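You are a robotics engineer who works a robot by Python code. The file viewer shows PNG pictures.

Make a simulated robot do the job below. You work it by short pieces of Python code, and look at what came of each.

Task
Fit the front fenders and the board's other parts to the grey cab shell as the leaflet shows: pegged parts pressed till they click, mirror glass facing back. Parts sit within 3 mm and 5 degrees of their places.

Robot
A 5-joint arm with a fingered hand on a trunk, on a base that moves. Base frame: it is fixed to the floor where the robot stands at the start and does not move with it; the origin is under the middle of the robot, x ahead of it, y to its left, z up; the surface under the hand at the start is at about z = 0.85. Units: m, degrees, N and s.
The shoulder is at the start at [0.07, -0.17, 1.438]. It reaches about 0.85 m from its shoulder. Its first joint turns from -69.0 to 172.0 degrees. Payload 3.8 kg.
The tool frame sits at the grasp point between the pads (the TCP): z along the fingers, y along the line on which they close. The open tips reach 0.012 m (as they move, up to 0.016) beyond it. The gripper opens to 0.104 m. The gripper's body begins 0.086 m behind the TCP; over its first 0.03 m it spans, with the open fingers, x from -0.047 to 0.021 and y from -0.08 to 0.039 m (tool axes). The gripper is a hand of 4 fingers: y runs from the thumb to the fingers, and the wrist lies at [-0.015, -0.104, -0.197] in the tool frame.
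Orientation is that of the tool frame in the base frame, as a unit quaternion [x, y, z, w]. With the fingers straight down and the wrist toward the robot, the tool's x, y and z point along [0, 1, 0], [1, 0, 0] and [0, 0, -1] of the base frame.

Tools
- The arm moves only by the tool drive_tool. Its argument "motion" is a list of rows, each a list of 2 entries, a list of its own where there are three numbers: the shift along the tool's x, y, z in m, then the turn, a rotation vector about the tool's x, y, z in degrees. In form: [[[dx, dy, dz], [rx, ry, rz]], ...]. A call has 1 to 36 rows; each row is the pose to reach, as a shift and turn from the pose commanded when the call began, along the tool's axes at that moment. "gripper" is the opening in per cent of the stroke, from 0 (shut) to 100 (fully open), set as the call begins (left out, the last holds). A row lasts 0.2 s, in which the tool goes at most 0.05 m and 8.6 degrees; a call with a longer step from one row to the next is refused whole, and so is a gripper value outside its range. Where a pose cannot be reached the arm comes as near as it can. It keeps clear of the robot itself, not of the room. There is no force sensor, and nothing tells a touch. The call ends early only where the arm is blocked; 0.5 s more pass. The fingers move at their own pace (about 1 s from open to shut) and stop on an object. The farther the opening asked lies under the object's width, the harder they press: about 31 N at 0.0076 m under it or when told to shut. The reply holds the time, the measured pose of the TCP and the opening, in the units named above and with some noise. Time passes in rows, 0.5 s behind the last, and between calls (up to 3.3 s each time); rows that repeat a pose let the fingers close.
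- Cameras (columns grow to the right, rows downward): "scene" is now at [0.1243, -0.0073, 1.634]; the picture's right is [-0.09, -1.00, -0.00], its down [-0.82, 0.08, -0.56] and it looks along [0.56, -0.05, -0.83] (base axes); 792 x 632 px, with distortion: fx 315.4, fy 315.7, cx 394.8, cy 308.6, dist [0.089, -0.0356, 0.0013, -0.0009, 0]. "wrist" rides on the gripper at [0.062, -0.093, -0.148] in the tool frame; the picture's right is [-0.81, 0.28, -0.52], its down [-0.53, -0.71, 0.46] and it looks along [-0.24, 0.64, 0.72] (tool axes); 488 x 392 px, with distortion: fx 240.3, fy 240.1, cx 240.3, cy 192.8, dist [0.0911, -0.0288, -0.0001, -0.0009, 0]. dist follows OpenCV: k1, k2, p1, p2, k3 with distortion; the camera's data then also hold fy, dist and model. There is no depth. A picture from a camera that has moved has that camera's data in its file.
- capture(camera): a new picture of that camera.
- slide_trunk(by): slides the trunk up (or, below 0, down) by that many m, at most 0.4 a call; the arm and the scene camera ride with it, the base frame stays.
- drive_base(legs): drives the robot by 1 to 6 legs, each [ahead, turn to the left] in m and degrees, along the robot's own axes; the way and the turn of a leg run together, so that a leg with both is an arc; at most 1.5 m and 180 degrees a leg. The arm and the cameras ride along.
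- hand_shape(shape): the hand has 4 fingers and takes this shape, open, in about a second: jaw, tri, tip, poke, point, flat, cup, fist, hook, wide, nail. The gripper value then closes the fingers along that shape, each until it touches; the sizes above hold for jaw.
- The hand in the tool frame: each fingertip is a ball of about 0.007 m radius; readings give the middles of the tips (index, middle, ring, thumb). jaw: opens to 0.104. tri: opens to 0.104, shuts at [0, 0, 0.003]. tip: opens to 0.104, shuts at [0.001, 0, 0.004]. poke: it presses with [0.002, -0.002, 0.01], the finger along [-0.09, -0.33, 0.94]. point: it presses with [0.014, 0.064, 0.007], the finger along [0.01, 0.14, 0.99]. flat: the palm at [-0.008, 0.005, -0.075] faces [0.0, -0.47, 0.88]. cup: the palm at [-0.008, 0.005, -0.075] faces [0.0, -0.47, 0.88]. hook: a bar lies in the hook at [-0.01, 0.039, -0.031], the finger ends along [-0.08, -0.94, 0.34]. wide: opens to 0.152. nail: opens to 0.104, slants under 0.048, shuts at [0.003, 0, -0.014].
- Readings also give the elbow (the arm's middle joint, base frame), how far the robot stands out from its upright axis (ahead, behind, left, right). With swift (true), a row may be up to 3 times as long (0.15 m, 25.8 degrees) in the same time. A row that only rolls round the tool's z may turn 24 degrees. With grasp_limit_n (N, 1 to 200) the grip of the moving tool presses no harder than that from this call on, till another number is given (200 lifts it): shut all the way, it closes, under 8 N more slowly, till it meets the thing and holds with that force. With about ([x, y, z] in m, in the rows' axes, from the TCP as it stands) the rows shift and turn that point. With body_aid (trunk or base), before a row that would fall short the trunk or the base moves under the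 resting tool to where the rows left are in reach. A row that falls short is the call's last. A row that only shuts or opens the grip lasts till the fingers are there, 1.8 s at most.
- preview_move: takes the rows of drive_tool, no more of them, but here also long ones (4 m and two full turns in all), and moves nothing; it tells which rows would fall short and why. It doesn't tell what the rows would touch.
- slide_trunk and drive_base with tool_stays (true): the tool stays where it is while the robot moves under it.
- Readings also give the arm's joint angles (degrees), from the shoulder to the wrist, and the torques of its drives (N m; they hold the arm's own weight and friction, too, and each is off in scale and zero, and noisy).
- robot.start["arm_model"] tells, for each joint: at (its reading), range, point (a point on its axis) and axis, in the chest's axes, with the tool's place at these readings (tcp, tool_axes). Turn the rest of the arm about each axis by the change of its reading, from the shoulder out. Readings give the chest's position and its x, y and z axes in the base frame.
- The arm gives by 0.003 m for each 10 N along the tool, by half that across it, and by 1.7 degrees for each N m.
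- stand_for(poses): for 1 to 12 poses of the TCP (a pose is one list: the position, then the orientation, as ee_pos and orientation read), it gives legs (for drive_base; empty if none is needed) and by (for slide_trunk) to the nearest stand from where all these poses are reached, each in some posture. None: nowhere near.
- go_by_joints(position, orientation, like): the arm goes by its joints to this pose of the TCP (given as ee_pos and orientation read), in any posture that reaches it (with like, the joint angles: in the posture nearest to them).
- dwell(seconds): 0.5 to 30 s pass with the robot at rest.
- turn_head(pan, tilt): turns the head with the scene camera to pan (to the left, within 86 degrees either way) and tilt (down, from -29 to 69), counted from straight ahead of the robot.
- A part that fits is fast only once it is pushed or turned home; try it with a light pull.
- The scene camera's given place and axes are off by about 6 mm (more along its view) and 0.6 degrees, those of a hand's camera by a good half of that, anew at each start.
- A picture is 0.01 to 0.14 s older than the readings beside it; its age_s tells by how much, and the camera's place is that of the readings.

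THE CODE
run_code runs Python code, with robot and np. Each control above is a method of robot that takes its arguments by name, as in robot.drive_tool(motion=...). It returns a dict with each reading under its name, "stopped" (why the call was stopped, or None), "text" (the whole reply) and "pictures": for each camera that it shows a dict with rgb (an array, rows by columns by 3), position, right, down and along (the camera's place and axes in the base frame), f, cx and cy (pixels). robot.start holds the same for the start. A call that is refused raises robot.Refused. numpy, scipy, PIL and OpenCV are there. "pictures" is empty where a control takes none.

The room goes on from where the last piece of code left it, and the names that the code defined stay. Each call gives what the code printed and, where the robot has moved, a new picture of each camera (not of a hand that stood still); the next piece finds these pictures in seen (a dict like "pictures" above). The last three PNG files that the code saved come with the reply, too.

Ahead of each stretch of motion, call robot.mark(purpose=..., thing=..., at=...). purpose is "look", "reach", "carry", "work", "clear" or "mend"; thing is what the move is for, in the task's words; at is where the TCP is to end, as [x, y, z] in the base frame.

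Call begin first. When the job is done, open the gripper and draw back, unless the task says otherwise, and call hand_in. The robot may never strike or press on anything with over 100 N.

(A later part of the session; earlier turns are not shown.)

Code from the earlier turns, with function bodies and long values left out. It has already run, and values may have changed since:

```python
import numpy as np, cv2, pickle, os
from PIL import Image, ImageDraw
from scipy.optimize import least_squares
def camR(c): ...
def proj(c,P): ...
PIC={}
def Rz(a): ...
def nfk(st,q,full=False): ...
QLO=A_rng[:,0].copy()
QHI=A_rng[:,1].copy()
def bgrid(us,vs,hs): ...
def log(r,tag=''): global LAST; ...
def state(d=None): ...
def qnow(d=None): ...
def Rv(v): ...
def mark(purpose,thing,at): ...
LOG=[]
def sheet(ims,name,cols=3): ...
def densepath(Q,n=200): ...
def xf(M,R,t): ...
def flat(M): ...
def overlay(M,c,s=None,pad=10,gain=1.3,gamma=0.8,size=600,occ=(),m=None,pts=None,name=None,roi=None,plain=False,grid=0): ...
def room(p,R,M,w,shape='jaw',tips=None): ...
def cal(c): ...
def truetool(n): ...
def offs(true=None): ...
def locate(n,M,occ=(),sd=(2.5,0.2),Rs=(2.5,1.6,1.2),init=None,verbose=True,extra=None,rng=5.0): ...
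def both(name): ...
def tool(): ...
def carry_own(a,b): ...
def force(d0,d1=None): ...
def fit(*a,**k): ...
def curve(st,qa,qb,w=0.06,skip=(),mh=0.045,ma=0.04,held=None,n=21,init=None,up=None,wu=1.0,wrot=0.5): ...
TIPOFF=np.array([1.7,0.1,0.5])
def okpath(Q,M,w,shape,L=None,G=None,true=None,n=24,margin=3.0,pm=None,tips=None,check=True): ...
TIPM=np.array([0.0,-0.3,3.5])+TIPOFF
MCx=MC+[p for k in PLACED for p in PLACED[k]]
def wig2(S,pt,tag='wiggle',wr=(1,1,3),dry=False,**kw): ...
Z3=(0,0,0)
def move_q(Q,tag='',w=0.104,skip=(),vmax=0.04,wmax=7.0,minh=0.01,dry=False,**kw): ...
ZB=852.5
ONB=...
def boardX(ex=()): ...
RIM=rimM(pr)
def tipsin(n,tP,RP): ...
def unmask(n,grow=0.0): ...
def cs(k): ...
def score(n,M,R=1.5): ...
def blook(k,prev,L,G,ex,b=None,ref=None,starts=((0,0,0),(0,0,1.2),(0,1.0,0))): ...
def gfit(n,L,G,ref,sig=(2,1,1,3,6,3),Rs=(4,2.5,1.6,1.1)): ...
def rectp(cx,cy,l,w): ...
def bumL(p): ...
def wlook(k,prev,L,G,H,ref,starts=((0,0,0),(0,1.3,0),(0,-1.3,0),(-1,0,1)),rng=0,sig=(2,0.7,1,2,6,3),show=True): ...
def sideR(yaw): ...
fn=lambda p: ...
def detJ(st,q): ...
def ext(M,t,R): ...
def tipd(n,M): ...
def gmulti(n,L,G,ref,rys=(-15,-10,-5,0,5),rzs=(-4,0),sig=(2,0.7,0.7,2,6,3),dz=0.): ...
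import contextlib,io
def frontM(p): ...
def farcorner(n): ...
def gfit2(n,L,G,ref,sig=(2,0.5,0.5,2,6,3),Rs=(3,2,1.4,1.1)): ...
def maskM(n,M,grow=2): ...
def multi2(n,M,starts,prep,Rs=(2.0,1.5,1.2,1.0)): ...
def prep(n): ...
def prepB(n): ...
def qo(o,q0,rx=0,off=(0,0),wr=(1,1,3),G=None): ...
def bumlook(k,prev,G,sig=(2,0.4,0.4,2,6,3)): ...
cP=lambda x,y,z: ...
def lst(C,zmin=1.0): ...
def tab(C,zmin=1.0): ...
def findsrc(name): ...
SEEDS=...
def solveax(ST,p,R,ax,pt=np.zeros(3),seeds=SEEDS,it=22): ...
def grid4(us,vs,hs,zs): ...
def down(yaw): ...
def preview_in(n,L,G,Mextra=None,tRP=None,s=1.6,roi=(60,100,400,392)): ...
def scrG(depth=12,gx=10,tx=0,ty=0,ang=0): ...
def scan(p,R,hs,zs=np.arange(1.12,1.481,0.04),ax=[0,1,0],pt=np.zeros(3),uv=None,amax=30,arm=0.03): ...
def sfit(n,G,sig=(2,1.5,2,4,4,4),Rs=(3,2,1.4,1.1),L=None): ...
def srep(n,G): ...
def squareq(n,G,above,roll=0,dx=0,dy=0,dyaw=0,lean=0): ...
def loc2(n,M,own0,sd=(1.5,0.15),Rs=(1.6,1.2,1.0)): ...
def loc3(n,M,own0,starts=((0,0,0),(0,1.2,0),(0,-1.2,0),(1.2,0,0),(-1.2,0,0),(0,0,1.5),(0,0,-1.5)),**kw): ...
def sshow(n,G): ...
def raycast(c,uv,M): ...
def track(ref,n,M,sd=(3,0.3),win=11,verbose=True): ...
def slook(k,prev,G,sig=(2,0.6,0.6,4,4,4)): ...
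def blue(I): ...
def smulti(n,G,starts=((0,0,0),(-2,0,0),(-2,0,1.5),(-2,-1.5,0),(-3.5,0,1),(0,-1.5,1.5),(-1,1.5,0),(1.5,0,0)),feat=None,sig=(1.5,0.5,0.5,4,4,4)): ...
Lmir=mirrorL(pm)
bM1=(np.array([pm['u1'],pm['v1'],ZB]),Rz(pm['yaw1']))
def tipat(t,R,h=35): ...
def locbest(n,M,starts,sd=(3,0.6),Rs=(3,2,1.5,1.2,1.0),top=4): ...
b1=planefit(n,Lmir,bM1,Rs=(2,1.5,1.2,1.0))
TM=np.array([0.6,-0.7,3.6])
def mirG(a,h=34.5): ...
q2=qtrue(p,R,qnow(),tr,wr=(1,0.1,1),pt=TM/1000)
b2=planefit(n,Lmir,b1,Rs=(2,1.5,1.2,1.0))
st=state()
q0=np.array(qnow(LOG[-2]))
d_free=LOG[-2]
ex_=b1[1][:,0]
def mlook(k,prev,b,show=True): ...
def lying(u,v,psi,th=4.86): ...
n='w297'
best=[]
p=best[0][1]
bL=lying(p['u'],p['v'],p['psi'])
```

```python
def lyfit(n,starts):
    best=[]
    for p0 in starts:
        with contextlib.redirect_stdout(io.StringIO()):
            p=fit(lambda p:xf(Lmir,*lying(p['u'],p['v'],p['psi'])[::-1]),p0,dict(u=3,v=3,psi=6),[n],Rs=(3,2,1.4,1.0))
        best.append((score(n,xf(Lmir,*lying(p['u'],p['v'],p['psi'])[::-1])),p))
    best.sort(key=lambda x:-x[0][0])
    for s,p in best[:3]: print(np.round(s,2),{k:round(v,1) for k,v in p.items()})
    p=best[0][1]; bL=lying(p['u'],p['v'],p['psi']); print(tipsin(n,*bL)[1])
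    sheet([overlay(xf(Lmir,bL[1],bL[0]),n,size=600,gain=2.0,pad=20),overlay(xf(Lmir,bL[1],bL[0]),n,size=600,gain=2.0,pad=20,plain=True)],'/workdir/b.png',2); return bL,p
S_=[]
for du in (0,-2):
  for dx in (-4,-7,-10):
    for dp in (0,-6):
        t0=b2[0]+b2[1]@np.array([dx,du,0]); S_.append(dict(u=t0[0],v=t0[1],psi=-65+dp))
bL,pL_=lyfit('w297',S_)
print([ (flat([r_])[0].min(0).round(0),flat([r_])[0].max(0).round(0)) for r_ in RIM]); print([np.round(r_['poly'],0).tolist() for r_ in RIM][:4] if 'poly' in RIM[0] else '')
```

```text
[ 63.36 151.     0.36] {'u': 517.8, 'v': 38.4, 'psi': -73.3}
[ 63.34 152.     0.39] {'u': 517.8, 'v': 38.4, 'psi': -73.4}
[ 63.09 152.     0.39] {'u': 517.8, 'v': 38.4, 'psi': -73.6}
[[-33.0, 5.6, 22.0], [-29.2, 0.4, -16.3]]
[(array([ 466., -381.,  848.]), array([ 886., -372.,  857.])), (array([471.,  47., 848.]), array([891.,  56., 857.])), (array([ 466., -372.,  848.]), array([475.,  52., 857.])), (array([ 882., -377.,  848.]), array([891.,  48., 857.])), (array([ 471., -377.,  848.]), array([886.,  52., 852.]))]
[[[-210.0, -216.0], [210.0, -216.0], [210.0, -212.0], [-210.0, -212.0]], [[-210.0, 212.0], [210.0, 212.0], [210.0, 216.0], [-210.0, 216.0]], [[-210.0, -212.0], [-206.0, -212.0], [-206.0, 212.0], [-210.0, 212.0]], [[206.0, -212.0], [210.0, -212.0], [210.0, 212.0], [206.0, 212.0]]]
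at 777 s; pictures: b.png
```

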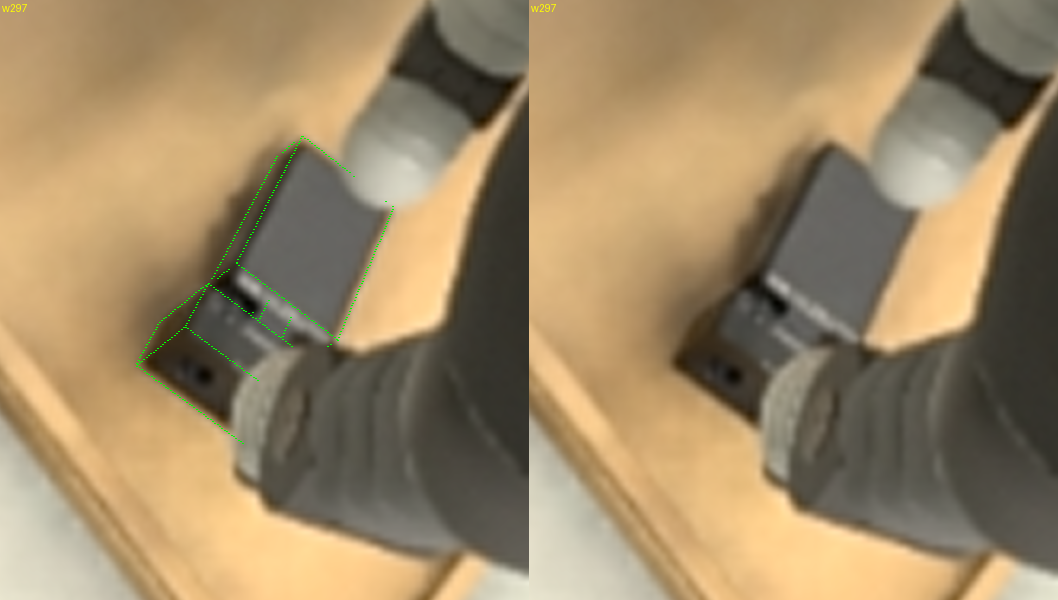

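```python
ONB['mirror1']=(Lmir,bL)
psi=pL_['psi']; gp=bL[0]+bL[1]@np.array([-1.9,0,22]); print(gp)
TW=np.array([0.4,-0.8,3.6])
for yaw in (psi+90,psi-90):
    R0_=down(yaw); p=(gp-R0_@TW)/1000
    print('yaw',yaw); 
    c=solveax(grid4([state()[0]],[state()[1]],np.arange(-20,101,5.),np.arange(1.0,1.481,0.04)),p,R0_,[0,1,0],pt=TW/1000,it=18)
    sg=1 if yaw==psi+90 else -1
    c=c[(c[:,9]*sg>30)&(c[:,9]*sg<70)&(c[:,6]>20)&(c[:,10]>0.03)]
    for r_ in c: print('  h %.0f z %.2f'%(r_[2],r_[3]),r_[4:9].round(0),'a %.0f arm %.3f'%(r_[9],r_[10]))
    if sg==1: cP1=c
MBr=RIM
for a in (40,45,50,55,60,65):
    R_=down(psi+90)@Rv([0,a,0]); print(a,room(gp+[0,0,0.3]-R_@TW,R_,RIM,30,'tip'))
for a in (-25,-35,-45,-55):
    R_=down(0)@Rv([0,a,0]); print(a,room(np.array([600,-50,ZB+22])-R_@TW,R_,RIM,18,'tip'))
```

```text
[524.0958  17.2072 859.6   ]
yaw 16.679703717473615
yaw -163.32029628252639
40 {'index': 1.3, 'middle': 17.5, 'ring': 8.4, 'thumb': 0.7, 'palm': 40.6, 'wrist': 68.0, 'cam': 119.9}
45 {'index': 1.4, 'middle': 15.2, 'ring': 4.6, 'thumb': 0.7, 'palm': 33.4, 'wrist': 59.8, 'cam': 112.2}
50 {'index': 1.5, 'middle': 12.8, 'ring': 0.9, 'thumb': 0.8, 'palm': 25.9, 'wrist': 51.0, 'cam': 103.6}
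55 {'index': 1.6, 'middle': 10.4, 'ring': -2.9, 'thumb': 0.8, 'palm': 18.2, 'wrist': 40.5, 'cam': 94.2}
60 {'index': 1.8, 'middle': 7.8, 'ring': -6.7, 'thumb': 0.8, 'palm': 10.2, 'wrist': 29.6, 'cam': 84.2}
65 {'index': 1.9, 'middle': 5.1, 'ring': -10.3, 'thumb': 0.8, 'palm': 2.1, 'wrist': 18.2, 'cam': 73.6}
-25 {'index': 13.9, 'middle': 44.5, 'ring': 56.2, 'thumb': 14.0, 'palm': 83.7, 'wrist': 118.8, 'cam': 113.2}
-35 {'index': 13.6, 'middle': 43.1, 'ring': 57.2, 'thumb': 13.7, 'palm': 74.8, 'wrist': 107.3, 'cam': 94.6}
-45 {'index': 13.4, 'middle': 40.7, 'ring': 57.0, 'thumb': 13.5, 'palm': 63.8, 'wrist': 90.4, 'cam': 76.5}
-55 {'index': 13.3, 'middle': 37.6, 'ring': 55.4, 'thumb': 13.3, 'palm': 50.3, 'wrist': 72.7, 'cam': 60.2}
at 777 s; pictures: none, as the robot has not moved
```

```python
print(SEEDS)
import time; t0_=time.time()
res={}
for yaw in (psi+90,psi-90):
    R0_=down(yaw); p=(gp-R0_@TW)/1000
    c=solveax(grid4([state()[0]],[state()[1]],np.arange(-20,131,10.),np.arange(1.0,1.481,0.08)),p,R0_,[0,1,0],pt=TW/1000,it=18)
    c=c[(c[:,6]>20)&(c[:,10]>0.02)&(abs(c[:,9])<75)]
    print('yaw',yaw,len(c))
    for h in np.unique(c[:,2]):
        d=c[c[:,2]==h]; print('  h',h,' '.join('z%.2f a%+.0f q5 %.0f|'%(r_[3],r_[9],r_[8]) for r_ in d))
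print(time.time()-t0_)
```

```text
[[  20.   10.   70.  -60.    0.]
 [ -30.   55.   60.    0. -110.]
 [ -30.   55.   60.  -20.  100.]
 [  30.   40.   40.  -60.   60.]
 [  60.   20.   40.  -90.    0.]
 [  30.   50.   60.   60.   60.]
 [   0.   90.   70.  -40.  120.]
 [  50.   70.   40.  -80.  100.]
 [  40.   60.   60.   60. -120.]]
yaw 16.679703717473615 0
yaw -163.32029628252639 0
0.5919198989868164
at 777 s; pictures: none, as the robot has not moved
```

```python
t0_=time.time(); CL={}
BG=bgrid([0.02,-0.06,-0.14,-0.22],np.arange(-0.5,0.61,0.1),np.arange(-60,131,10.)); print(len(BG))
ST=np.array([list(g)+[z] for g in BG for z in np.arange(1.0,1.481,0.08)])
for yaw,sg in ((psi+90,1),(psi-90,-1)):
    R0_=down(yaw); p=(gp-R0_@TW)/1000
    c=solveax(ST,p,R0_,[0,1,0],pt=TW/1000,it=16)
    c=c[(c[:,6]>20)&(c[:,10]>0.025)&(abs(c[:,9])<70)]; CL[sg]=c
    print('yaw',yaw,len(c),np.histogram(c[:,9]*sg,bins=np.arange(-70,71,10))[0])
    d=c[(c[:,9]*sg>25)]
    d=d[np.argsort(np.hypot(d[:,0]-0.024,d[:,1]-0.018))]
    for r_ in d[:25]: print('  u %.2f v %.2f h %.0f z %.2f'%tuple(r_[:4]),r_[4:9].round(0),'a %.0f arm %.3f'%(r_[9],r_[10]))
print(time.time()-t0_)
```

```text
960
yaw 16.679703717473615 0 [0 0 0 0 0 0 0 0 0 0 0 0 0 0]
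yaw -163.32029628252639 0 [0 0 0 0 0 0 0 0 0 0 0 0 0 0]
26.885061025619507
at 777 s; pictures: none, as the robot has not moved
```

```python
print(nfk(state(),qnow())[0],tool()[0])
R0_=down(psi+90); p=(gp-R0_@TW)/1000; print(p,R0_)
c=solveax(grid4([state()[0]],[state()[1]],np.arange(-20,131,10.),np.arange(1.0,1.481,0.08)),p,R0_,[0,1,0],pt=TW/1000,it=18); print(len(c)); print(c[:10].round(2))
p_,Rt=tipat(*bM1); c=solveax(grid4([state()[0]],[state()[1]],[63.],[1.46]),p_,Rt,[0,1,0],pt=TIPM/1000); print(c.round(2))
print(findsrc('envd')); print(findsrc('bodysph'))
```

```text
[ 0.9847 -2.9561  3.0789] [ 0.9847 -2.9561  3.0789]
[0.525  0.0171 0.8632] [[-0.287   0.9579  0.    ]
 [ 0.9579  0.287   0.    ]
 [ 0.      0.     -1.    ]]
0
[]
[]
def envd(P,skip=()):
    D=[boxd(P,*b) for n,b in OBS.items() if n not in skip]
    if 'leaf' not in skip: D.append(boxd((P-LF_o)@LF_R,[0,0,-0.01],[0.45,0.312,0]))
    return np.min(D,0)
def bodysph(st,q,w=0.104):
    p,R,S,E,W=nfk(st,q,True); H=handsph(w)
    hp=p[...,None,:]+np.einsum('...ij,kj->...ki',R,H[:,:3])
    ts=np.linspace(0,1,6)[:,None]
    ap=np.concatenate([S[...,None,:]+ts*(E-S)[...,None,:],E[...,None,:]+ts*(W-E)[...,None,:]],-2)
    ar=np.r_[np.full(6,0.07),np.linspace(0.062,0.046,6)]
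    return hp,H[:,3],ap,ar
at 777 s; pictures: none, as the robot has not moved
```

```python
print(findsrc('nfk')); print(findsrc('tool'))
import re
print(findsrc('cs')); print(findsrc('findsrc'))
```

```text
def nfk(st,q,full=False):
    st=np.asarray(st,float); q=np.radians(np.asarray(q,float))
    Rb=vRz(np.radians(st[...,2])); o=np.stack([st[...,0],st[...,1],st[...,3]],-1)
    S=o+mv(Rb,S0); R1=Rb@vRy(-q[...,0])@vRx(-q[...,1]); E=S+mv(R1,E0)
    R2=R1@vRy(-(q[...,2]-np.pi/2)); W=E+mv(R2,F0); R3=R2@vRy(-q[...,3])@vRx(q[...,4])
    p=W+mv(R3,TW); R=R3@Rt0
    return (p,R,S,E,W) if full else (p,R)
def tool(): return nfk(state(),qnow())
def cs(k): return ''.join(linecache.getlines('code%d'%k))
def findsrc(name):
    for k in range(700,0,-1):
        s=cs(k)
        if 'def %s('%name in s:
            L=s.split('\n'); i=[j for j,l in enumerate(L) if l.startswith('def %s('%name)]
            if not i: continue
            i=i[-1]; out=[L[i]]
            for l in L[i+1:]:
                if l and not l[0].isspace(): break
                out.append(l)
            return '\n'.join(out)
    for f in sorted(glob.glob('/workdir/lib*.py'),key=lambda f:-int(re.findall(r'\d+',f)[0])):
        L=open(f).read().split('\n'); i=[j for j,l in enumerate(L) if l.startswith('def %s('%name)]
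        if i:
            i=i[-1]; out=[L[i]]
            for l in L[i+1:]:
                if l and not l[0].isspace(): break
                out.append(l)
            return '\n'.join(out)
at 777 s; pictures: none, as the robot has not moved
```

```python
TW=np.array([0.2203,0.0150,-0.0353]); TMW=np.array([0.4,-0.8,3.6]); print(tool()[0])
import types,dis
def usedglobals():
    U={}
    def walk(co,nm):
        for ins in dis.get_instructions(co):
            if ins.opname=='LOAD_GLOBAL': U.setdefault(ins.argval,set()).add(nm)
        for k in co.co_consts:
            if isinstance(k,types.CodeType): walk(k,nm)
    for nm,f in list(globals().items()):
        if isinstance(f,types.FunctionType) and f.__globals__ is globals(): walk(f.__code__,nm)
    return U
UG=usedglobals()
for k in 'TM CL BG ST S_ res best bL gp psi b1 b2 M1 M2 MB V1 V2 Gm Rg pg qg qa tr ex_ Lmir bM1 bM2 c p R n r'.split():
    if k in UG: print(k,sorted(UG[k]))
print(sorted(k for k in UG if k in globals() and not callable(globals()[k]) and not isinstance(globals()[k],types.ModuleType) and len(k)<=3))
src=findsrc('findsrc').replace('700','1100'); exec(src)
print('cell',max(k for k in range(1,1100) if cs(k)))
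for yaw,sg in ((psi+90,1),(psi-90,-1)):
    R0_=down(yaw); p=(gp-R0_@TMW)/1000
    c=solveax(grid4([state()[0]],[state()[1]],np.arange(-20,131,5.),np.arange(1.0,1.481,0.04)),p,R0_,[0,1,0],pt=TMW/1000,it=18)
    c=c[(c[:,6]>20)&(c[:,10]>0.02)&(abs(c[:,9])<75)&(c[:,9]*sg>15)]
    print('yaw',yaw,len(c))
    for h in np.unique(c[:,2]):
        d=c[c[:,2]==h]; print('  h',h,' '.join('z%.2f a%+.0f %s|'%(r_[3],r_[9],r_[4:9].round().astype(int).tolist()) for r_ in d[::max(1,len(d)//3)]))
```

```text
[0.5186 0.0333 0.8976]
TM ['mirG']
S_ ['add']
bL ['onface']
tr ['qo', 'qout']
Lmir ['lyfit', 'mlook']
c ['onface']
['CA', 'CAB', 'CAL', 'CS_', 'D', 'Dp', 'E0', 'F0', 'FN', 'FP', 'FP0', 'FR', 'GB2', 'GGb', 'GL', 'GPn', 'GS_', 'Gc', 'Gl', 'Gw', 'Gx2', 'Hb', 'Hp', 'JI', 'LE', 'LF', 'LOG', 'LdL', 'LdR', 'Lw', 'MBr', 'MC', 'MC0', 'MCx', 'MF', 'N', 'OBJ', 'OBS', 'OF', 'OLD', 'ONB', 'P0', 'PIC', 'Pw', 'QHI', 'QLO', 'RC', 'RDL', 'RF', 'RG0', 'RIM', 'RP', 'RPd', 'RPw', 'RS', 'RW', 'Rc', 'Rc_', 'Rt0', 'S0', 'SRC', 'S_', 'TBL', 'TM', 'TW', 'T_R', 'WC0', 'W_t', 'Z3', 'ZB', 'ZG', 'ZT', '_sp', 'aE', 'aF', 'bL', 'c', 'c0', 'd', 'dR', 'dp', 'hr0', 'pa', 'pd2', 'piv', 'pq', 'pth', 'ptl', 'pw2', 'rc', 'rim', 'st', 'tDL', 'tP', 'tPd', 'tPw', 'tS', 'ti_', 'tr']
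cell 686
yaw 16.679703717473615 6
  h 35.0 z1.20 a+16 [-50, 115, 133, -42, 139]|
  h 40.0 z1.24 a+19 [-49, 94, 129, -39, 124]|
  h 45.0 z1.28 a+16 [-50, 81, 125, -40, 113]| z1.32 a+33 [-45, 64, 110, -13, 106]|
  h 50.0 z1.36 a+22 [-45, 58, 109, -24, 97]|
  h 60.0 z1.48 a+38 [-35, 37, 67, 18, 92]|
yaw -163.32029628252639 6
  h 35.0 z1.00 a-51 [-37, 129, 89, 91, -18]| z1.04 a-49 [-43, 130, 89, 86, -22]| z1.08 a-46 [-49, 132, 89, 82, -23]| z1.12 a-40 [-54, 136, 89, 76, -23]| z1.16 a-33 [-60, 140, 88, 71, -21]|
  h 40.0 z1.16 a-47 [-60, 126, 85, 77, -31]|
at 777 s; pictures: none, as the robot has not moved
```

```python
R0_=down(psi+90); p=(gp-R0_@TMW)/1000; u0,v0=state()[:2]
c=solveax(grid4([u0],[v0],np.arange(54,70,1.),np.arange(1.38,1.488,0.015)),p,R0_,[0,1,0],pt=TMW/1000,it=20)
c=c[(c[:,6]>20)&(c[:,10]>0.02)&(abs(c[:,9])<75)&(c[:,9]>10)]
for h in np.unique(c[:,2]):
    d=c[c[:,2]==h]; print('  h',h,' '.join('z%.3f a%+.0f %s|'%(r_[3],r_[9],r_[4:9].round().astype(int).tolist()) for r_ in d))
# set-down: sample joint space at one stand
st_=np.array([u0,v0,59.5,1.47]); rng_=np.random.default_rng(0); Qs=rng_.uniform(QLO+8,QHI-8,(1500000,5)); Qs[:,2]=rng_.uniform(25,136,len(Qs))
P_,R_=nfk(np.broadcast_to(st_,(len(Qs),4)),Qs); T_=P_*1000+R_@TMW
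aa=np.degrees(np.arctan2(R_[:,2,0],-R_[:,2,2]))
k=(abs(T_[:,2]-875)<25)&(T_[:,0]>330)&(T_[:,0]<760)&(T_[:,1]>-300)&(T_[:,1]<250)&(abs(R_[:,2,1])<0.12)&(abs(aa+50)<8)
print(k.sum()); 
for q,t,R,a in list(zip(Qs[k],T_[k],R_[k],aa[k]))[:45]: print(q.round().astype(int).tolist(),t.round().astype(int).tolist(),'yaw %.0f a %.0f'%(np.degrees(np.arctan2(R[1,1],R[0,1])),a))
```

```text
h 54.0 z1.410 a+15 [-41, 48, 103, -29, 85]|
  h 55.0 z1.425 a+41 [-39, 44, 80, 13, 98]| z1.440 a+13 [-38, 42, 97, -28, 78]| z1.455 a+11 [-35, 39, 95, -28, 74]| z1.470 a+10 [-33, 37, 91, -27, 71]| z1.485 a+10 [-31, 35, 87, -25, 68]|
  h 56.0 z1.440 a+36 [-39, 43, 81, 8, 94]| z1.455 a+18 [-38, 41, 91, -18, 81]| z1.470 a+14 [-35, 38, 90, -22, 75]| z1.485 a+13 [-33, 36, 86, -21, 72]|
  h 57.0 z1.455 a+32 [-38, 41, 80, 4, 91]| z1.470 a+20 [-37, 39, 86, -12, 81]| z1.485 a+16 [-34, 37, 84, -16, 76]|
  h 58.0 z1.455 a+41 [-37, 40, 71, 18, 95]| z1.470 a+30 [-37, 40, 78, 3, 88]| z1.485 a+21 [-35, 38, 81, -8, 81]|
  h 59.0 z1.470 a+38 [-36, 39, 70, 15, 93]| z1.485 a+28 [-36, 38, 75, 3, 86]|
  h 60.0 z1.485 a+35 [-35, 37, 68, 14, 90]|
  h 61.0 z1.485 a+40 [-34, 36, 62, 23, 93]|
150
[-36, 13, 94, 3, -44] [407, 145, 868] yaw 102 a -46
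[-9, 24, 76, -5, -43] [614, 224, 899] yaw 99 a -56
[-4, 47, 32, -58, 50] [680, -281, 896] yaw -19 a -48
[-36, 42, 84, 7, -22] [579, 53, 895] yaw 106 a -47
[-27, 45, 46, 26, -7] [685, -107, 862] yaw 88 a -44
[-42, 25, 88, 19, -40] [439, 79, 879] yaw 111 a -52
[-34, 48, 71, -64, 69] [607, -263, 888] yaw -8 a -43
[-13, 27, 68, 2, -35] [624, 154, 860] yaw 96 a -52
[-5, 44, 44, -76, 63] [653, -227, 899] yaw -31 a -46
[-53, 30, 69, 46, -53] [410, -99, 865] yaw 124 a -56
[-42, 19, 89, 12, -44] [407, 72, 855] yaw 108 a -48
[-34, 43, 70, 20, -26] [615, -3, 879] yaw 108 a -51
[-31, 43, 56, 40, -19] [627, -18, 889] yaw 108 a -51
[-20, 45, 46, -53, 60] [638, -297, 864] yaw -13 a -45
[-20, 38, 75, -86, 67] [558, -154, 874] yaw -21 a -42
[-28, 29, 80, 6, -34] [544, 103, 861] yaw 103 a -50
[-46, 33, 89, 20, -42] [461, 48, 895] yaw 119 a -54
[-35, 27, 98, -6, -32] [485, 125, 897] yaw 104 a -45
[-2, 40, 46, -82, 62] [619, -180, 879] yaw -33 a -46
[-4, 22, 74, -22, -32] [612, 218, 869] yaw 86 a -43
[-53, 41, 51, 64, -35] [480, -183, 895] yaw 124 a -49
[-27, 43, 53, 29, -14] [657, -44, 864] yaw 97 a -47
[-39, 32, 30, 78, -39] [468, -176, 867] yaw 116 a -57
[-18, 21, 79, -1, -41] [548, 184, 864] yaw 101 a -52
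[10, 31, 39, -100, 87] [542, -86, 864] yaw -62 a -43
[-5, 35, 57, -105, 68] [530, -150, 897] yaw -45 a -56
[-20, 37, 84, -98, 69] [527, -126, 897] yaw -24 a -44
[-8, 41, 42, -88, 67] [560, -274, 895] yaw -43 a -58
[-34, 44, 57, 37, -12] [613, -50, 873] yaw 103 a -44
[4, 40, 27, -70, 65] [614, -221, 855] yaw -40 a -44
[5, 43, 26, -73, 60] [630, -242, 890] yaw -40 a -49
[-38, 31, 25, 75, -45] [464, -210, 853] yaw 115 a -56
[-57, 26, 39, 78, -56] [337, -268, 894] yaw 123 a -54
[15, 28, 31, -103, 91] [503, -61, 856] yaw -69 a -47
[-51, 35, 68, 41, -32] [447, -107, 853] yaw 115 a -44
[-9, 40, 47, 20, -17] [746, 47, 894] yaw 88 a -53
[-36, 2, 95, 5, -57] [355, 178, 879] yaw 103 a -51
[-46, 45, 59, 46, -33] [555, -108, 885] yaw 121 a -51
[-23, 43, 50, 28, -24] [689, -37, 874] yaw 99 a -54
[-27, 43, 51, 34, -17] [659, -42, 872] yaw 100 a -49
[-56, 38, 60, 57, -28] [439, -159, 882] yaw 119 a -43
[-22, 15, 81, 4, -50] [490, 196, 860] yaw 105 a -55
[-30, 36, 37, 59, -28] [564, -96, 851] yaw 109 a -53
[-21, 44, 47, 24, -5] [704, -57, 868] yaw 85 a -44
[-23, 22, 86, -2, -36] [527, 182, 884] yaw 100 a -49
at 777 s; pictures: none, as the robot has not moved
```

```python
def ikf(st,tg,pt,q0,yaw=None,a=None,roll=0):
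    """tool point pt (mm) at tg (mm), pinch axis level; either its yaw or the tilt a is given"""
    def f(q):
        P,R=nfk(st,q); y,aa,rl=ang3(R); return np.r_[(P*1000+R@pt-tg),rl-roll,((y-yaw+180)%360-180) if yaw is not None else aa-a]
    o=least_squares(f,np.array(q0,float),method='lm'); return o.x,o.cost,ang3(nfk(st,o.x)[1])
def ang3(R): return np.degrees(np.arctan2(R[1,1],R[0,1])),np.degrees(np.arctan2(R[2,0],-R[2,2])),np.degrees(np.arcsin(R[2,1]))
for h,z in ((63.1,1.461),(63.1,1.485),(61,1.485),(59,1.47),(58,1.461)):
    for a in (34,40):
        q,cst,an=ikf(np.array([u0,v0,h,z]),gp,TMW,[-36,39,70,15,93],a=a); print(h,z,q.round(0),round(cst,3),np.round(an,1))
for st_ in (np.array([u0,v0,63.1,1.461]),np.array([u0,v0,58.5,1.461])):
  print(st_)
  for u in (540,580,620,660,700):
    for v in (15,-20,-60):
        q,cst,an=ikf(st_,np.array([u,v,ZB+22]),TMW,[-35,43,70,20,-25],a=-51)
        if cst>0.01: continue
        o=[]
        for q0 in ([-35,40,90,-25,75],[-36,39,70,15,93],[-10,35,70,-70,80]):
            q2,c2,an2=ikf(st_,np.array([u,v,ZB+35]),TMW,q0,yaw=an[0]-90)
            if c2<0.01 and (q2.round().astype(int).tolist(),round(an2[1])) not in o: o.append((q2.round().astype(int).tolist(),round(an2[1])))
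        print('  ',u,v,q.round().astype(int).tolist(),'yaw %.0f'%an[0],o)
```

```text
63.1 1.461 [-41.  43.  71.  18.  92.] 0.0 [25.8 34.   0. ]
63.1 1.461 [-39.  41.  65.  26.  95.] 0.0 [23.6 40.  -0. ]
63.1 1.485 [-37.  39.  66.  18.  90.] 0.0 [21.5 34.   0. ]
63.1 1.485 [-34.  37.  59.  27.  93.] 0.0 [19.5 40.   0. ]
61 1.485 [-36.  38.  68.  15.  90.] 0.0 [18.4 34.  -0. ]
61 1.485 [-34.  36.  62.  23.  93.] 0.0 [16.7 40.  -0. ]
59 1.47 [-37.  39.  74.  11.  91.] 0.0 [17.5 34.  -0. ]
59 1.47 [-35.  38.  68.  19.  94.] 0.0 [16.1 40.  -0. ]
58 1.461 [-38.  41.  77.   9.  92.] 0.0 [17.2 34.  -0. ]
58 1.461 [-36.  39.  71.  17.  95.] 0.0 [15.9 40.   0. ]
[ 0.0245  0.0186 63.1     1.461 ]
   540 15 [-43, 41, 72, 34, -30] yaw 121 [([-44, 50, 74, 19, 94], 32)]
   540 -20 [-44, 42, 66, 42, -30] yaw 123 [([-46, 50, 68, 28, 94], 34)]
   540 -60 [-45, 42, 59, 50, -31] yaw 124 [([-46, 49, 60, 37, 93], 34)]
   580 15 [-38, 43, 66, 34, -26] yaw 117 [([-43, 53, 78, 5, 94], 23)]
   580 -20 [-40, 44, 61, 42, -26] yaw 119 [([-44, 52, 67, 22, 95], 29)]
   580 -60 [-40, 44, 53, 50, -27] yaw 120 [([-44, 51, 58, 32, 95], 31)]
   620 15 [-34, 44, 61, 34, -22] yaw 113 [([-31, 48, 90, -47, 66], -14)]
   620 -20 [-35, 44, 55, 41, -22] yaw 114 [([-43, 56, 74, 1, 95], 16), ([-40, 53, 89, -35, 77], -9)]
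   620 -60 [-35, 44, 47, 50, -23] yaw 115 [([-42, 53, 59, 24, 98], 25)]
   660 15 [-28, 44, 56, 32, -19] yaw 107 [([-21, 45, 82, -54, 60], -20)]
   660 -20 [-29, 45, 50, 39, -19] yaw 108 [([-27, 48, 83, -50, 63], -21)]
   660 -60 [-30, 45, 42, 48, -19] yaw 108 [([-34, 52, 82, -45, 69], -21)]
   700 15 [-22, 44, 50, 29, -16] yaw 100 [([-11, 43, 71, -57, 56], -22)]
   700 -20 [-23, 45, 44, 36, -15] yaw 101 [([-15, 46, 72, -55, 57], -25)]
   700 -60 [-23, 45, 36, 44, -15] yaw 101 [([-20, 48, 72, -53, 60], -28)]
[ 0.0245  0.0186 58.5     1.461 ]
   540 15 [-40, 39, 77, 25, -30] yaw 113 [([-43, 49, 87, -3, 91], 24)]
   540 -20 [-42, 41, 72, 33, -30] yaw 116 [([-44, 50, 76, 16, 94], 32)]
   540 -60 [-44, 42, 66, 41, -30] yaw 118 [([-45, 50, 68, 27, 94], 33)]
   580 15 [-36, 41, 73, 24, -26] yaw 110 [([-32, 44, 96, -46, 67], -6)]
   580 -20 [-38, 43, 68, 32, -26] yaw 112 [([-40, 50, 94, -34, 76], -2)]
   580 -60 [-39, 44, 61, 41, -26] yaw 114 [([-43, 53, 68, 19, 96], 27)]
   620 15 [-31, 42, 68, 23, -23] yaw 105 [([-23, 42, 90, -53, 61], -13)]
   620 -20 [-33, 43, 63, 31, -22] yaw 107 [([-28, 46, 90, -49, 64], -14)]
   620 -60 [-34, 44, 56, 40, -22] yaw 109 [([-36, 51, 89, -41, 71], -13)]
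   660 15 [-25, 42, 63, 21, -20] yaw 99 [([-14, 41, 81, -57, 58], -16)]
   660 -20 [-27, 44, 58, 28, -19] yaw 101 [([-19, 44, 82, -55, 58], -19)]
   660 -60 [-29, 45, 51, 37, -18] yaw 103 [([-24, 47, 82, -52, 61], -21)]
   700 15 [-19, 42, 57, 17, -17] yaw 92 [([-4, 40, 70, -58, 56], -17)]
   700 -20 [-21, 43, 52, 25, -16] yaw 94 [([-8, 42, 70, -57, 56], -21)]
   700 -60 [-22, 45, 46, 33, -15] yaw 95 [([-12, 44, 70, -56, 56], -24)]
at 777 s; pictures: none, as the robot has not moved
```

```python
mark('mend','mirror',gp/1000)
r=log(robot.slide_trunk(by=float(1.485-state()[3])),'trunk'); st_=state(); print(st_)
qa,cst,an=ikf(st_,gp+[0,0,32],TMW,[-36,39,66,22,93],a=40); print(qa.round(1),cst,np.round(an,1))
Q=curve(st_,qnow(),qa,w=0.04,skip=('parts',),mh=0.04)
P=np.array([nfk(st_,q)[0] for q in Q]); print(P[::5].round(3))
okpath(Q,boardX(),38,'tip',margin=12)
r=move_q(Q,'over lying mirror',w=0.04,skip=('parts',),gripper=37); assert not r['stopped']; print(r['fingertips'])
both('298'); n='w298'; PIC[n]['own']=np.zeros(6); unmask(n,0)
MB=boardX(('horn','blocks','beacon1','beacon2'))
locate(n,MB,rng=6)
locbest(n,MB,[(0,0,0),(0,2,0),(0,-2,0),(2,0,0),(-2,0,0),(0,0,2),(0,0,-2)],sd=(2.5,0.25),Rs=(2.5,1.5,1.2,1.0))
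overlay(boardX(),n,size=1000,name='/workdir/a.png',roi=(0,0,488,392))
bL2,pL2=lyfit(n,[dict(u=pL_['u']+du,v=pL_['v']+dv,psi=pL_['psi']) for du in (-1.5,0,1.5) for dv in (-1.5,0,1.5)])
```

```text
[ 0.0223  0.0198 63.094   1.4859]
[-39.6  42.4  65.9  26.6  95.5] 8.261493083624187e-27 [24.7 40.  -0. ]
[[0.521 0.034 0.92 ]
 [0.54  0.041 0.916]
 [0.548 0.047 0.913]
 [0.554 0.05  0.911]
 [0.561 0.054 0.915]
 [0.561 0.058 0.925]
 [0.555 0.053 0.93 ]
 [0.544 0.034 0.917]]
room {'index': (24.8, 1.0)} qm 8.5
[17] rows {'hand': 0.017, 'at': 0.99, 'arm': 0.06, 'self': 0.136, 'qm': 8.5} every row is in reach
t 781.2 stop None | st [ 0.0224  0.0188 63.094   1.4857] q [-39.5  42.4  65.8  26.9  95.4] 
  tcp [0.5273 0.0145 0.8935] y [0.9076 0.4198 0.0059] z [-0.2666  0.5871 -0.7644] w 0.0366 tip
[[0.0001, 0.0256, 0.0043], [-0.0087, -0.0039, -0.047], [-0.025, -0.0074, -0.0558], [0.0003, -0.0265, 0.0029]]
w298 n 52 mad 0.19 true-cam [ 5.3 -2.8 -0.8] [ 0.01  0.   -0.02] true-ee [ 3.7 -2.4  0.1] true-fk [ 5.3 -2.8 -0.8]
w298 (0, 0, 0) score 61 n 83 mad 0.21 true-fk [ 5.4 -2.7 -1. ] [ 0.03  0.05 -0.05]
w298 (0, -2, 0) score 61 n 83 mad 0.23 true-fk [ 5.2 -3.  -0.4] [ 0.08  0.05 -0.04]
w298 (-2, 0, 0) score 60 n 82 mad 0.21 true-fk [ 5.3 -2.8 -0.8] [ 0.03 -0.01 -0.08]
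w298 (2, 0, 0) score 60 n 82 mad 0.22 true-fk [ 5.5 -2.5 -1.3] [ 0.03  0.11 -0.02]
[61.66 88.    0.22] {'u': 517.7, 'v': 38.3, 'psi': -73.1}
[61.6  87.    0.22] {'u': 517.7, 'v': 38.3, 'psi': -73.0}
[61.53 87.    0.22] {'u': 517.7, 'v': 38.3, 'psi': -73.1}
[[-32.9, 30.0, 18.1], [-34.7, -21.5, 25.9]]
at 781 s; pictures: scene, wrist, a.png, b.png
```

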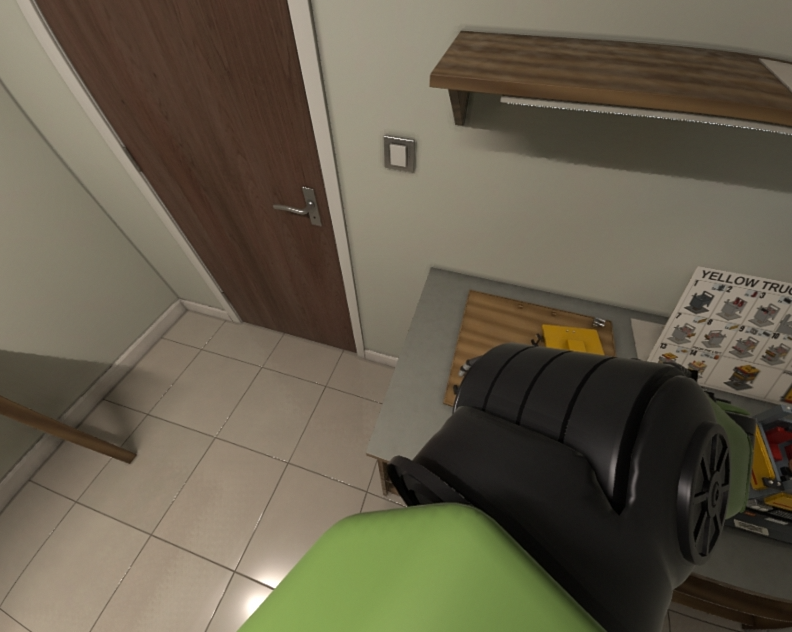

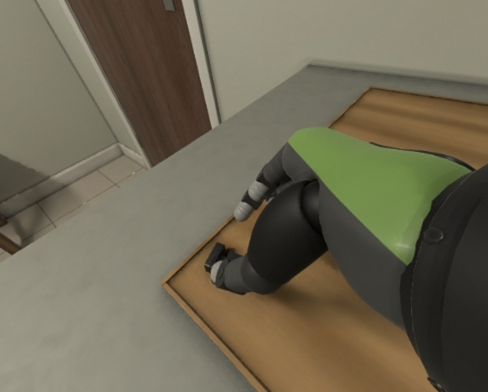

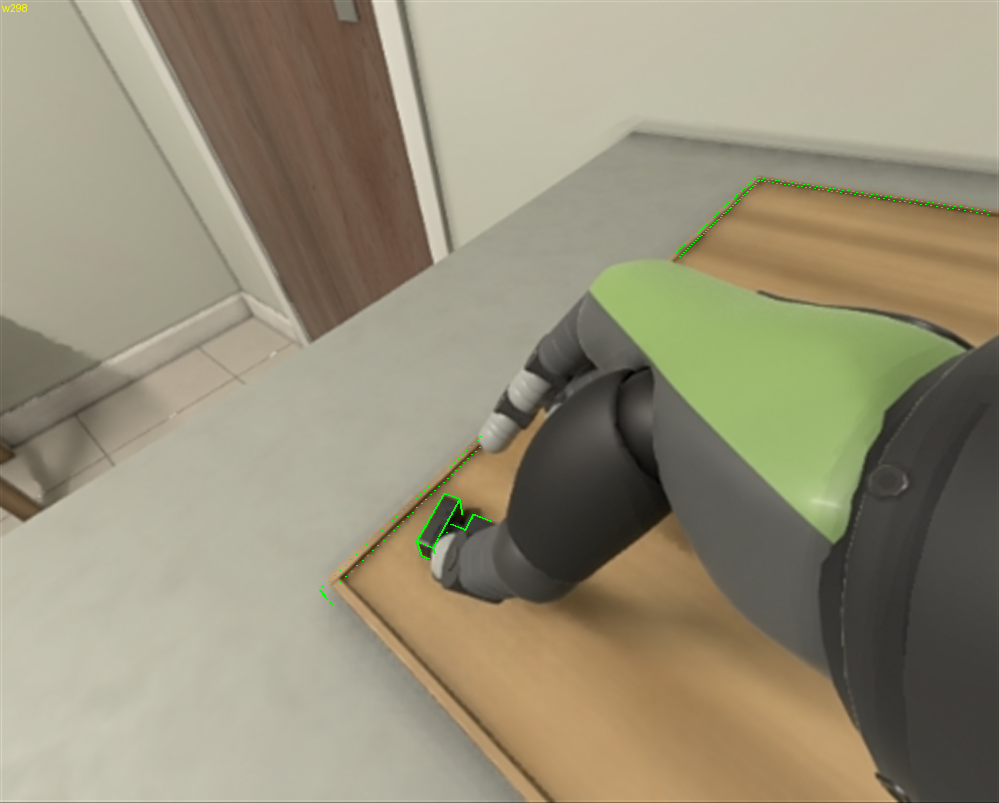

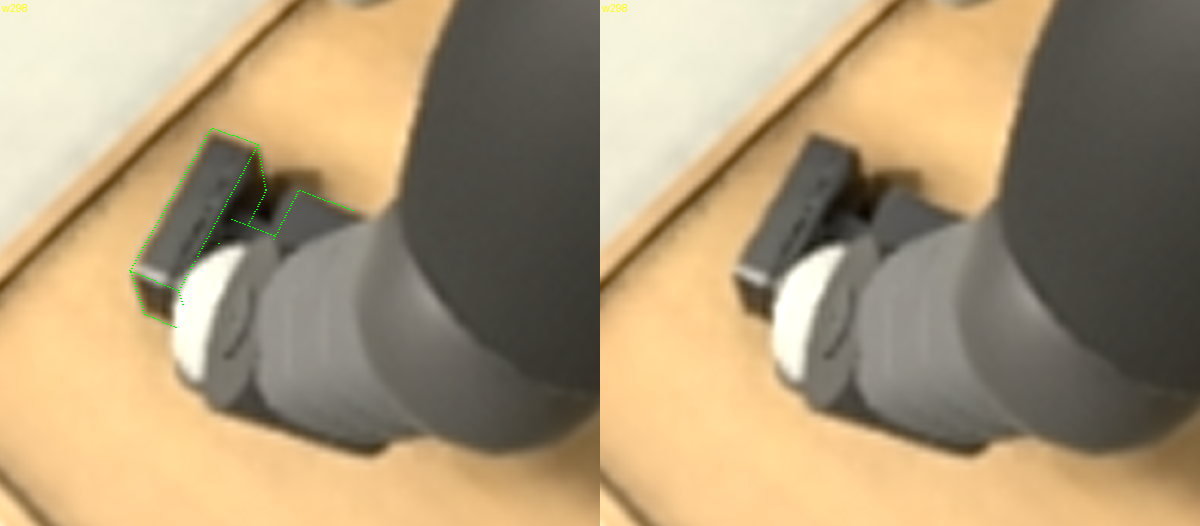

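```python
def qf(n,tg,pt,q0,**kw):
    st,q,dp,dR=offs(truetool(n)); x,cst,an=ikf(st,np.array(tg,float)-dp*1000,pt,q0,**kw); assert cst<0.01,cst; qf.an=np.round(an,1); return x
bL=bL2; gp=bL[0]+bL[1]@np.array([-1.9,0,22.5]); gp[2]=ZB+7
Q=[qnow()]
for dz in (26,18,10,2.5): Q.append(qf('w298',gp+[0,0,dz],TMW,Q[-1],a=40)); print(Q[-1].round(1),qf.an)
Q=Q[1:]; ONB['mirror1']=(Lmir,bL)
okpath(Q,boardX(),37,'tip',true=truetool('w298'),margin=1.5)
r=move_q(Q,'down',w=0.037,skip=('cab','table','parts'),vmax=0.008); assert not r['stopped']; print(r['fingertips'],r['joint torques'])
d_free=LAST
both('299'); n='w299'; PIC[n]['own']=carry_own('w298',n); unmask(n,0)
locbest(n,boardX(('horn','blocks','beacon1','beacon2')),[(0,0,0),(0,1.5,0),(0,-1.5,0),(1.5,0,0),(-1.5,0,0),(0,0,1.5),(0,0,-1.5)],sd=(1.5,0.2),Rs=(2,1.5,1.2,1.0),top=2)
bL2,pL2=lyfit(n,[dict(u=pL_['u']+du,v=pL_['v']+dv,psi=pL_['psi']) for du in (-1,0,1) for dv in (-1,0,1)])
```

```text
[-39.2  41.3  66.1  25.8  94.7] [24.2 40.  -0. ]
[-37.8  39.9  64.4  25.8  94.2] [22.8 40.   0. ]
[-36.5  38.6  62.5  25.9  93.7] [21.4 40.  -0. ]
[-35.2  37.3  60.7  26.1  93.2] [20.2 40.   0. ]
room {'index': (3.3, 1.0), 'middle': (13.5, 1.0), 'ring': (10.4, 1.0), 'thumb': (2.8, 1.0)} qm 26.5
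[6] rows {'hand': 0.368, 'at': 0.0, 'arm': 0.031, 'self': 0.175, 'qm': 26.5} every row is in reach
t 782.8 stop None | st [ 0.0231  0.0177 63.0827  1.4863] q [-35.5  37.8  61.1  26.   93.5] 
  tcp [0.5235 0.0165 0.8677] y [ 0.9378  0.3471 -0.0029] z [-0.2253  0.6022 -0.7659] w 0.0376 tip
[[0.0001, 0.0256, 0.0043], [-0.0087, -0.0039, -0.047], [-0.025, -0.0074, -0.0558], [0.0008, -0.0275, 0.003]] [-2.81, 4.15, -0.65, 0.08, 0.06, 0.14, -0.06]
w299 (0, 0, 1.5) score 88 n 140 mad 0.24 true-fk [ 3.6 -2.6 -0.9] [ 0.01  0.12 -0.01]
w299 (0, 0, 0) score 87 n 139 mad 0.24 true-fk [ 3.9 -2.1 -1.6] [0.04 0.09 0.01]
[ 91.51 147.     0.22] {'u': 517.6, 'v': 38.3, 'psi': -72.6}
[ 91.27 148.     0.22] {'u': 517.6, 'v': 38.3, 'psi': -72.6}
[ 91.08 150.     0.23] {'u': 517.6, 'v': 38.3, 'psi': -72.7}
[[-7.2, 26.2, 20.4], [-9.0, -26.8, 23.3]]
at 783 s; pictures: scene, wrist, b.png
```

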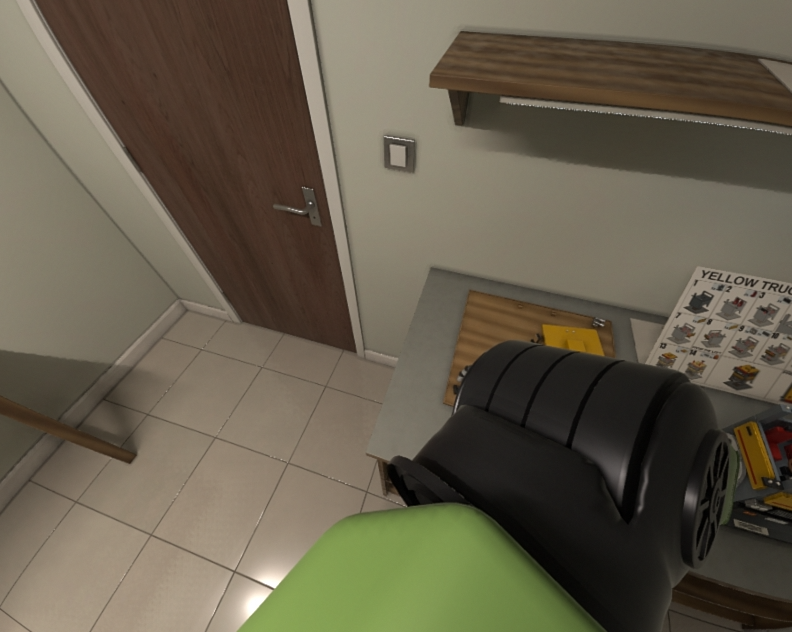

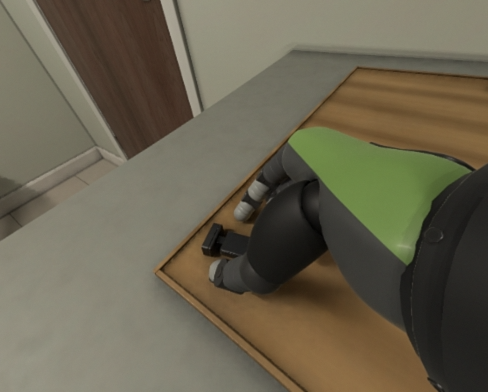

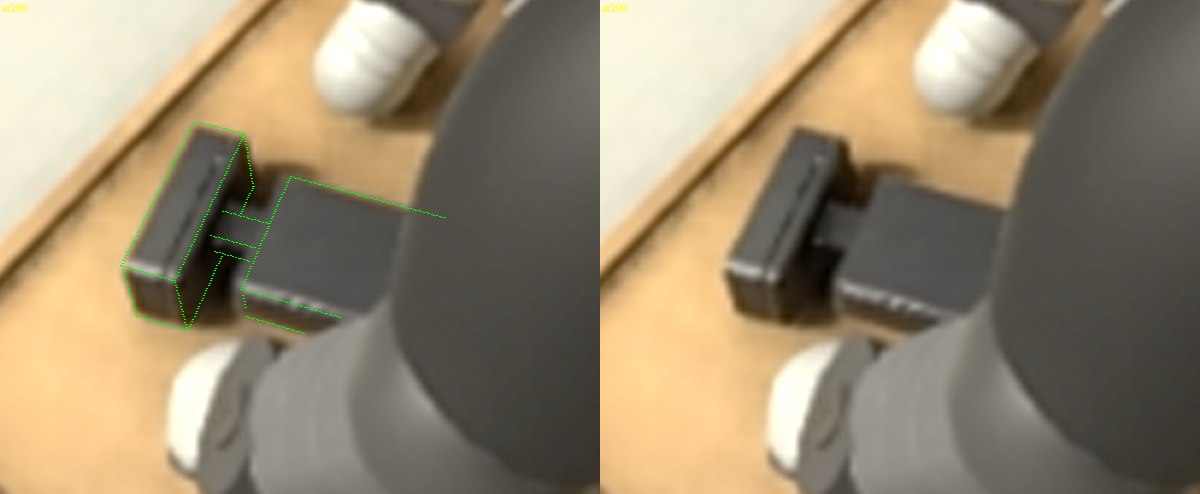

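```python
bL=bL2; gp=bL[0]+bL[1]@np.array([-1.9,0,21.0]); gp[2]=ZB+7
q1=qf('w299',gp+[0,0,2.5],TMW,qnow(),a=40,roll=2.3); q2=qf('w299',gp+[0,0,-0.6],TMW,q1,a=40,roll=2.3); print(q2.round(1),qf.an)
print(okpath([q1,q2],boardX(),37,'tip',true=truetool('w299'),check=False))
r=move_q([q1,q2],'down',w=0.037,skip=('cab','table','parts'),vmax=0.004); assert not r['stopped']; print(r['fingertips'],r['joint torques'],force(d_free))
both('300'); n='w300'; PIC[n]['own']=carry_own('w299',n); unmask(n,0); ONB['mirror1']=(Lmir,bL)
locbest(n,boardX(('horn','blocks','beacon1','beacon2')),[(0,0,0),(0,1.5,0),(0,-1.5,0),(1.5,0,0),(-1.5,0,0),(0,0,1.5),(0,0,-1.5)],sd=(1.5,0.2),Rs=(2,1.5,1.2,1.0),top=2)
bL2,pL2=lyfit(n,[dict(u=pL_['u']+du,v=pL_['v']+dv,psi=pL_['psi']) for du in (-1,0,1) for dv in (0,)])
```

```text
[-33.4  36.3  57.7  29.1  90.1] [21.4 40.   2.3]
room {'index': (1.3, 1.0), 'middle': (10.3, 1.0), 'ring': (8.5, 1.0), 'thumb': (-1.3, 1.0)} qm 30.5
{'index': (1.3, 1.0), 'middle': (10.3, 1.0), 'ring': (8.5, 1.0), 'thumb': (-1.3, 1.0), 'palm': (40.4, 1.0), 'wrist': (66.3, 1.0), 'cam': (115.8, 1.0)}
[4] rows {'hand': 0.375, 'at': 0.0, 'arm': 0.023, 'self': 0.17, 'qm': 30.5} every row is in reach
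t 784.1 stop None | st [ 0.0212  0.018  63.094   1.4853] q [-33.4  36.6  57.7  29.4  90.6] 
  tcp [0.5247 0.0208 0.8648] y [0.9307 0.3632 0.0427] z [-0.2054  0.6157 -0.7607] w 0.0283 tip
[[0.0005, 0.0133, 0.0025], [-0.0092, -0.0037, -0.0538], [-0.0245, -0.0068, -0.0607], [0.0049, -0.0186, 0.0021]] [-3.68, 3.37, -0.74, -1.99, 0.12, -1.6, -0.37] [  3.2   0.1 -10. ]
w300 (-1.5, 0, 0) score 49 n 92 mad 0.51 true-fk [ 2.2 -3.2 -0.2] [ 0.04 -0.16  0.05]
w300 (0, 0, 0) score 49 n 90 mad 0.54 true-fk [ 2.4 -3.  -0.6] [ 0.04 -0.1   0.08]
[62.16 98.    0.28] {'u': 518.0, 'v': 38.2, 'psi': -75.2}
[62.13 95.    0.27] {'u': 518.0, 'v': 38.2, 'psi': -75.3}
[62.1  97.    0.28] {'u': 518.0, 'v': 38.2, 'psi': -75.2}
[[-5.1, 13.6, 17.3], [-6.9, -18.5, 17.8]]
at 784 s; pictures: scene, wrist, b.png
```

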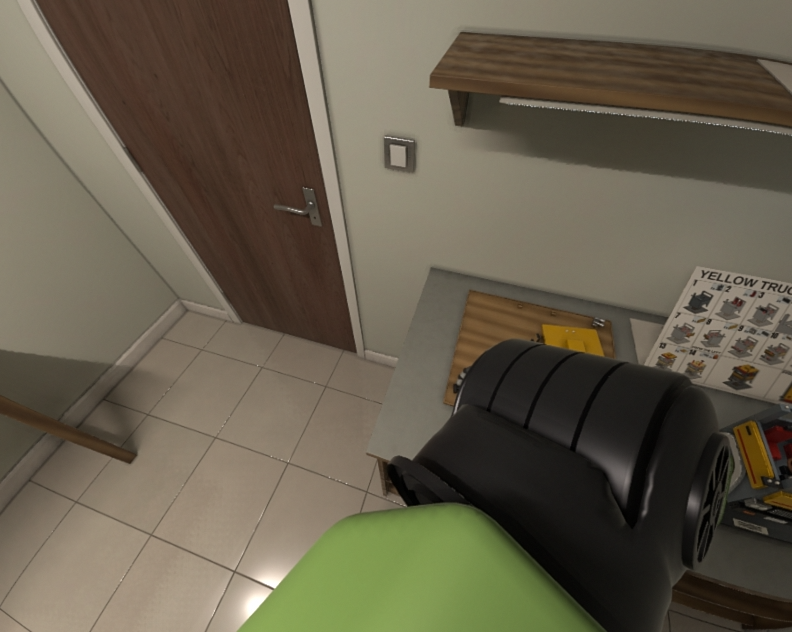

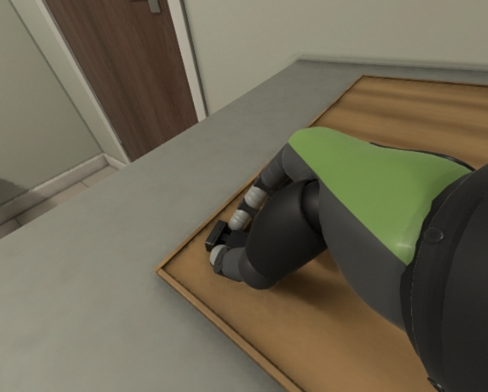

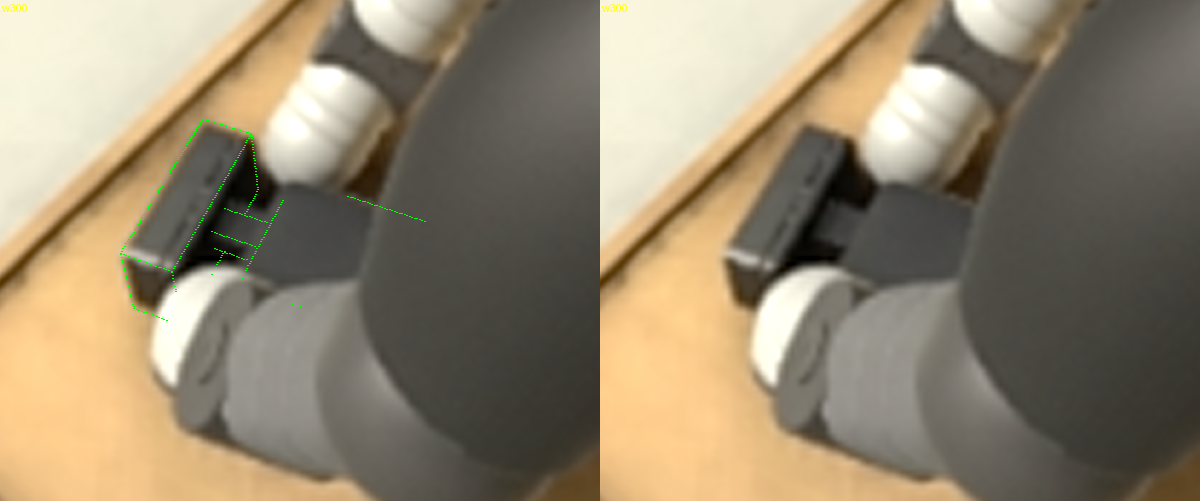

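```python
print(TIPOFF)
def tipcirc(n,im,roi,s):
    c=cal(n); pt_,Rt_=truetool(n); d=ImageDraw.Draw(im)
    for f in (np.array(PIC[n]['read']['fingertips'])[[0,3]]*1000+TIPOFF):
        P=pt_*1000+Rt_@f; uv=proj(c,P[None]/1000)[0]; r=7*c['f']/np.linalg.norm(P-c['position']*1000)*1.03; X,Y=(uv[0]-roi[0])*s,(uv[1]-roi[1])*s; d.ellipse([X-r*s,Y-r*s,X+r*s,Y+r*s],outline=(255,0,0))
    return im
ims=[]
for n in ('w299','w300'):
    o=PIC[n]['own'].copy(); unmask(n,-1)
    for dz in ((0,) if n=='w299' else (0,-3.3)):
        PIC[n]['own']=o.copy(); v=cal(n)['position']*1000-gp; PIC[n]['own'][:3]+=camR(PIC[n]).T@(v/v[2]*dz)
        b_,p_=lyfit(n,[dict(u=pL_['u']+du,v=pL_['v'],psi=pL_['psi']) for du in (-1,0,1)])
        roi=(185,195,275,285); ims.append(tipcirc(n,overlay(xf(Lmir,b_[1],b_[0]),n,size=600,gain=2.0,roi=roi),roi,600/90))
    if n=='w299': PIC[n]['own']=o
sheet(ims,'/workdir/b.png',3)
```

```text
[1.7 0.1 0.5]
[ 92.71 155.     0.22] {'u': 517.6, 'v': 38.3, 'psi': -72.6}
[ 92.24 155.     0.24] {'u': 517.6, 'v': 38.3, 'psi': -72.6}
[ 92.11 155.     0.23] {'u': 517.6, 'v': 38.3, 'psi': -72.6}
[[-7.2, 26.2, 20.4], [-9.0, -26.8, 23.3]]
[ 62.52 107.     0.32] {'u': 518.0, 'v': 38.2, 'psi': -75.1}
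[ 62.46 106.     0.32] {'u': 518.0, 'v': 38.2, 'psi': -75.2}
[ 62.24 106.     0.32] {'u': 518.0, 'v': 38.2, 'psi': -75.2}
[[-5.1, 13.6, 17.3], [-6.9, -18.5, 17.8]]
[ 57.95 101.     0.41] {'u': 518.3, 'v': 37.9, 'psi': -75.0}
[ 57.94 100.     0.38] {'u': 518.3, 'v': 37.9, 'psi': -75.0}
[57.51 99.    0.41] {'u': 518.3, 'v': 37.9, 'psi': -74.9}
[[-1.7, 15.4, 15.9], [-3.5, -16.8, 16.3]]
at 784 s; pictures: b.png
```

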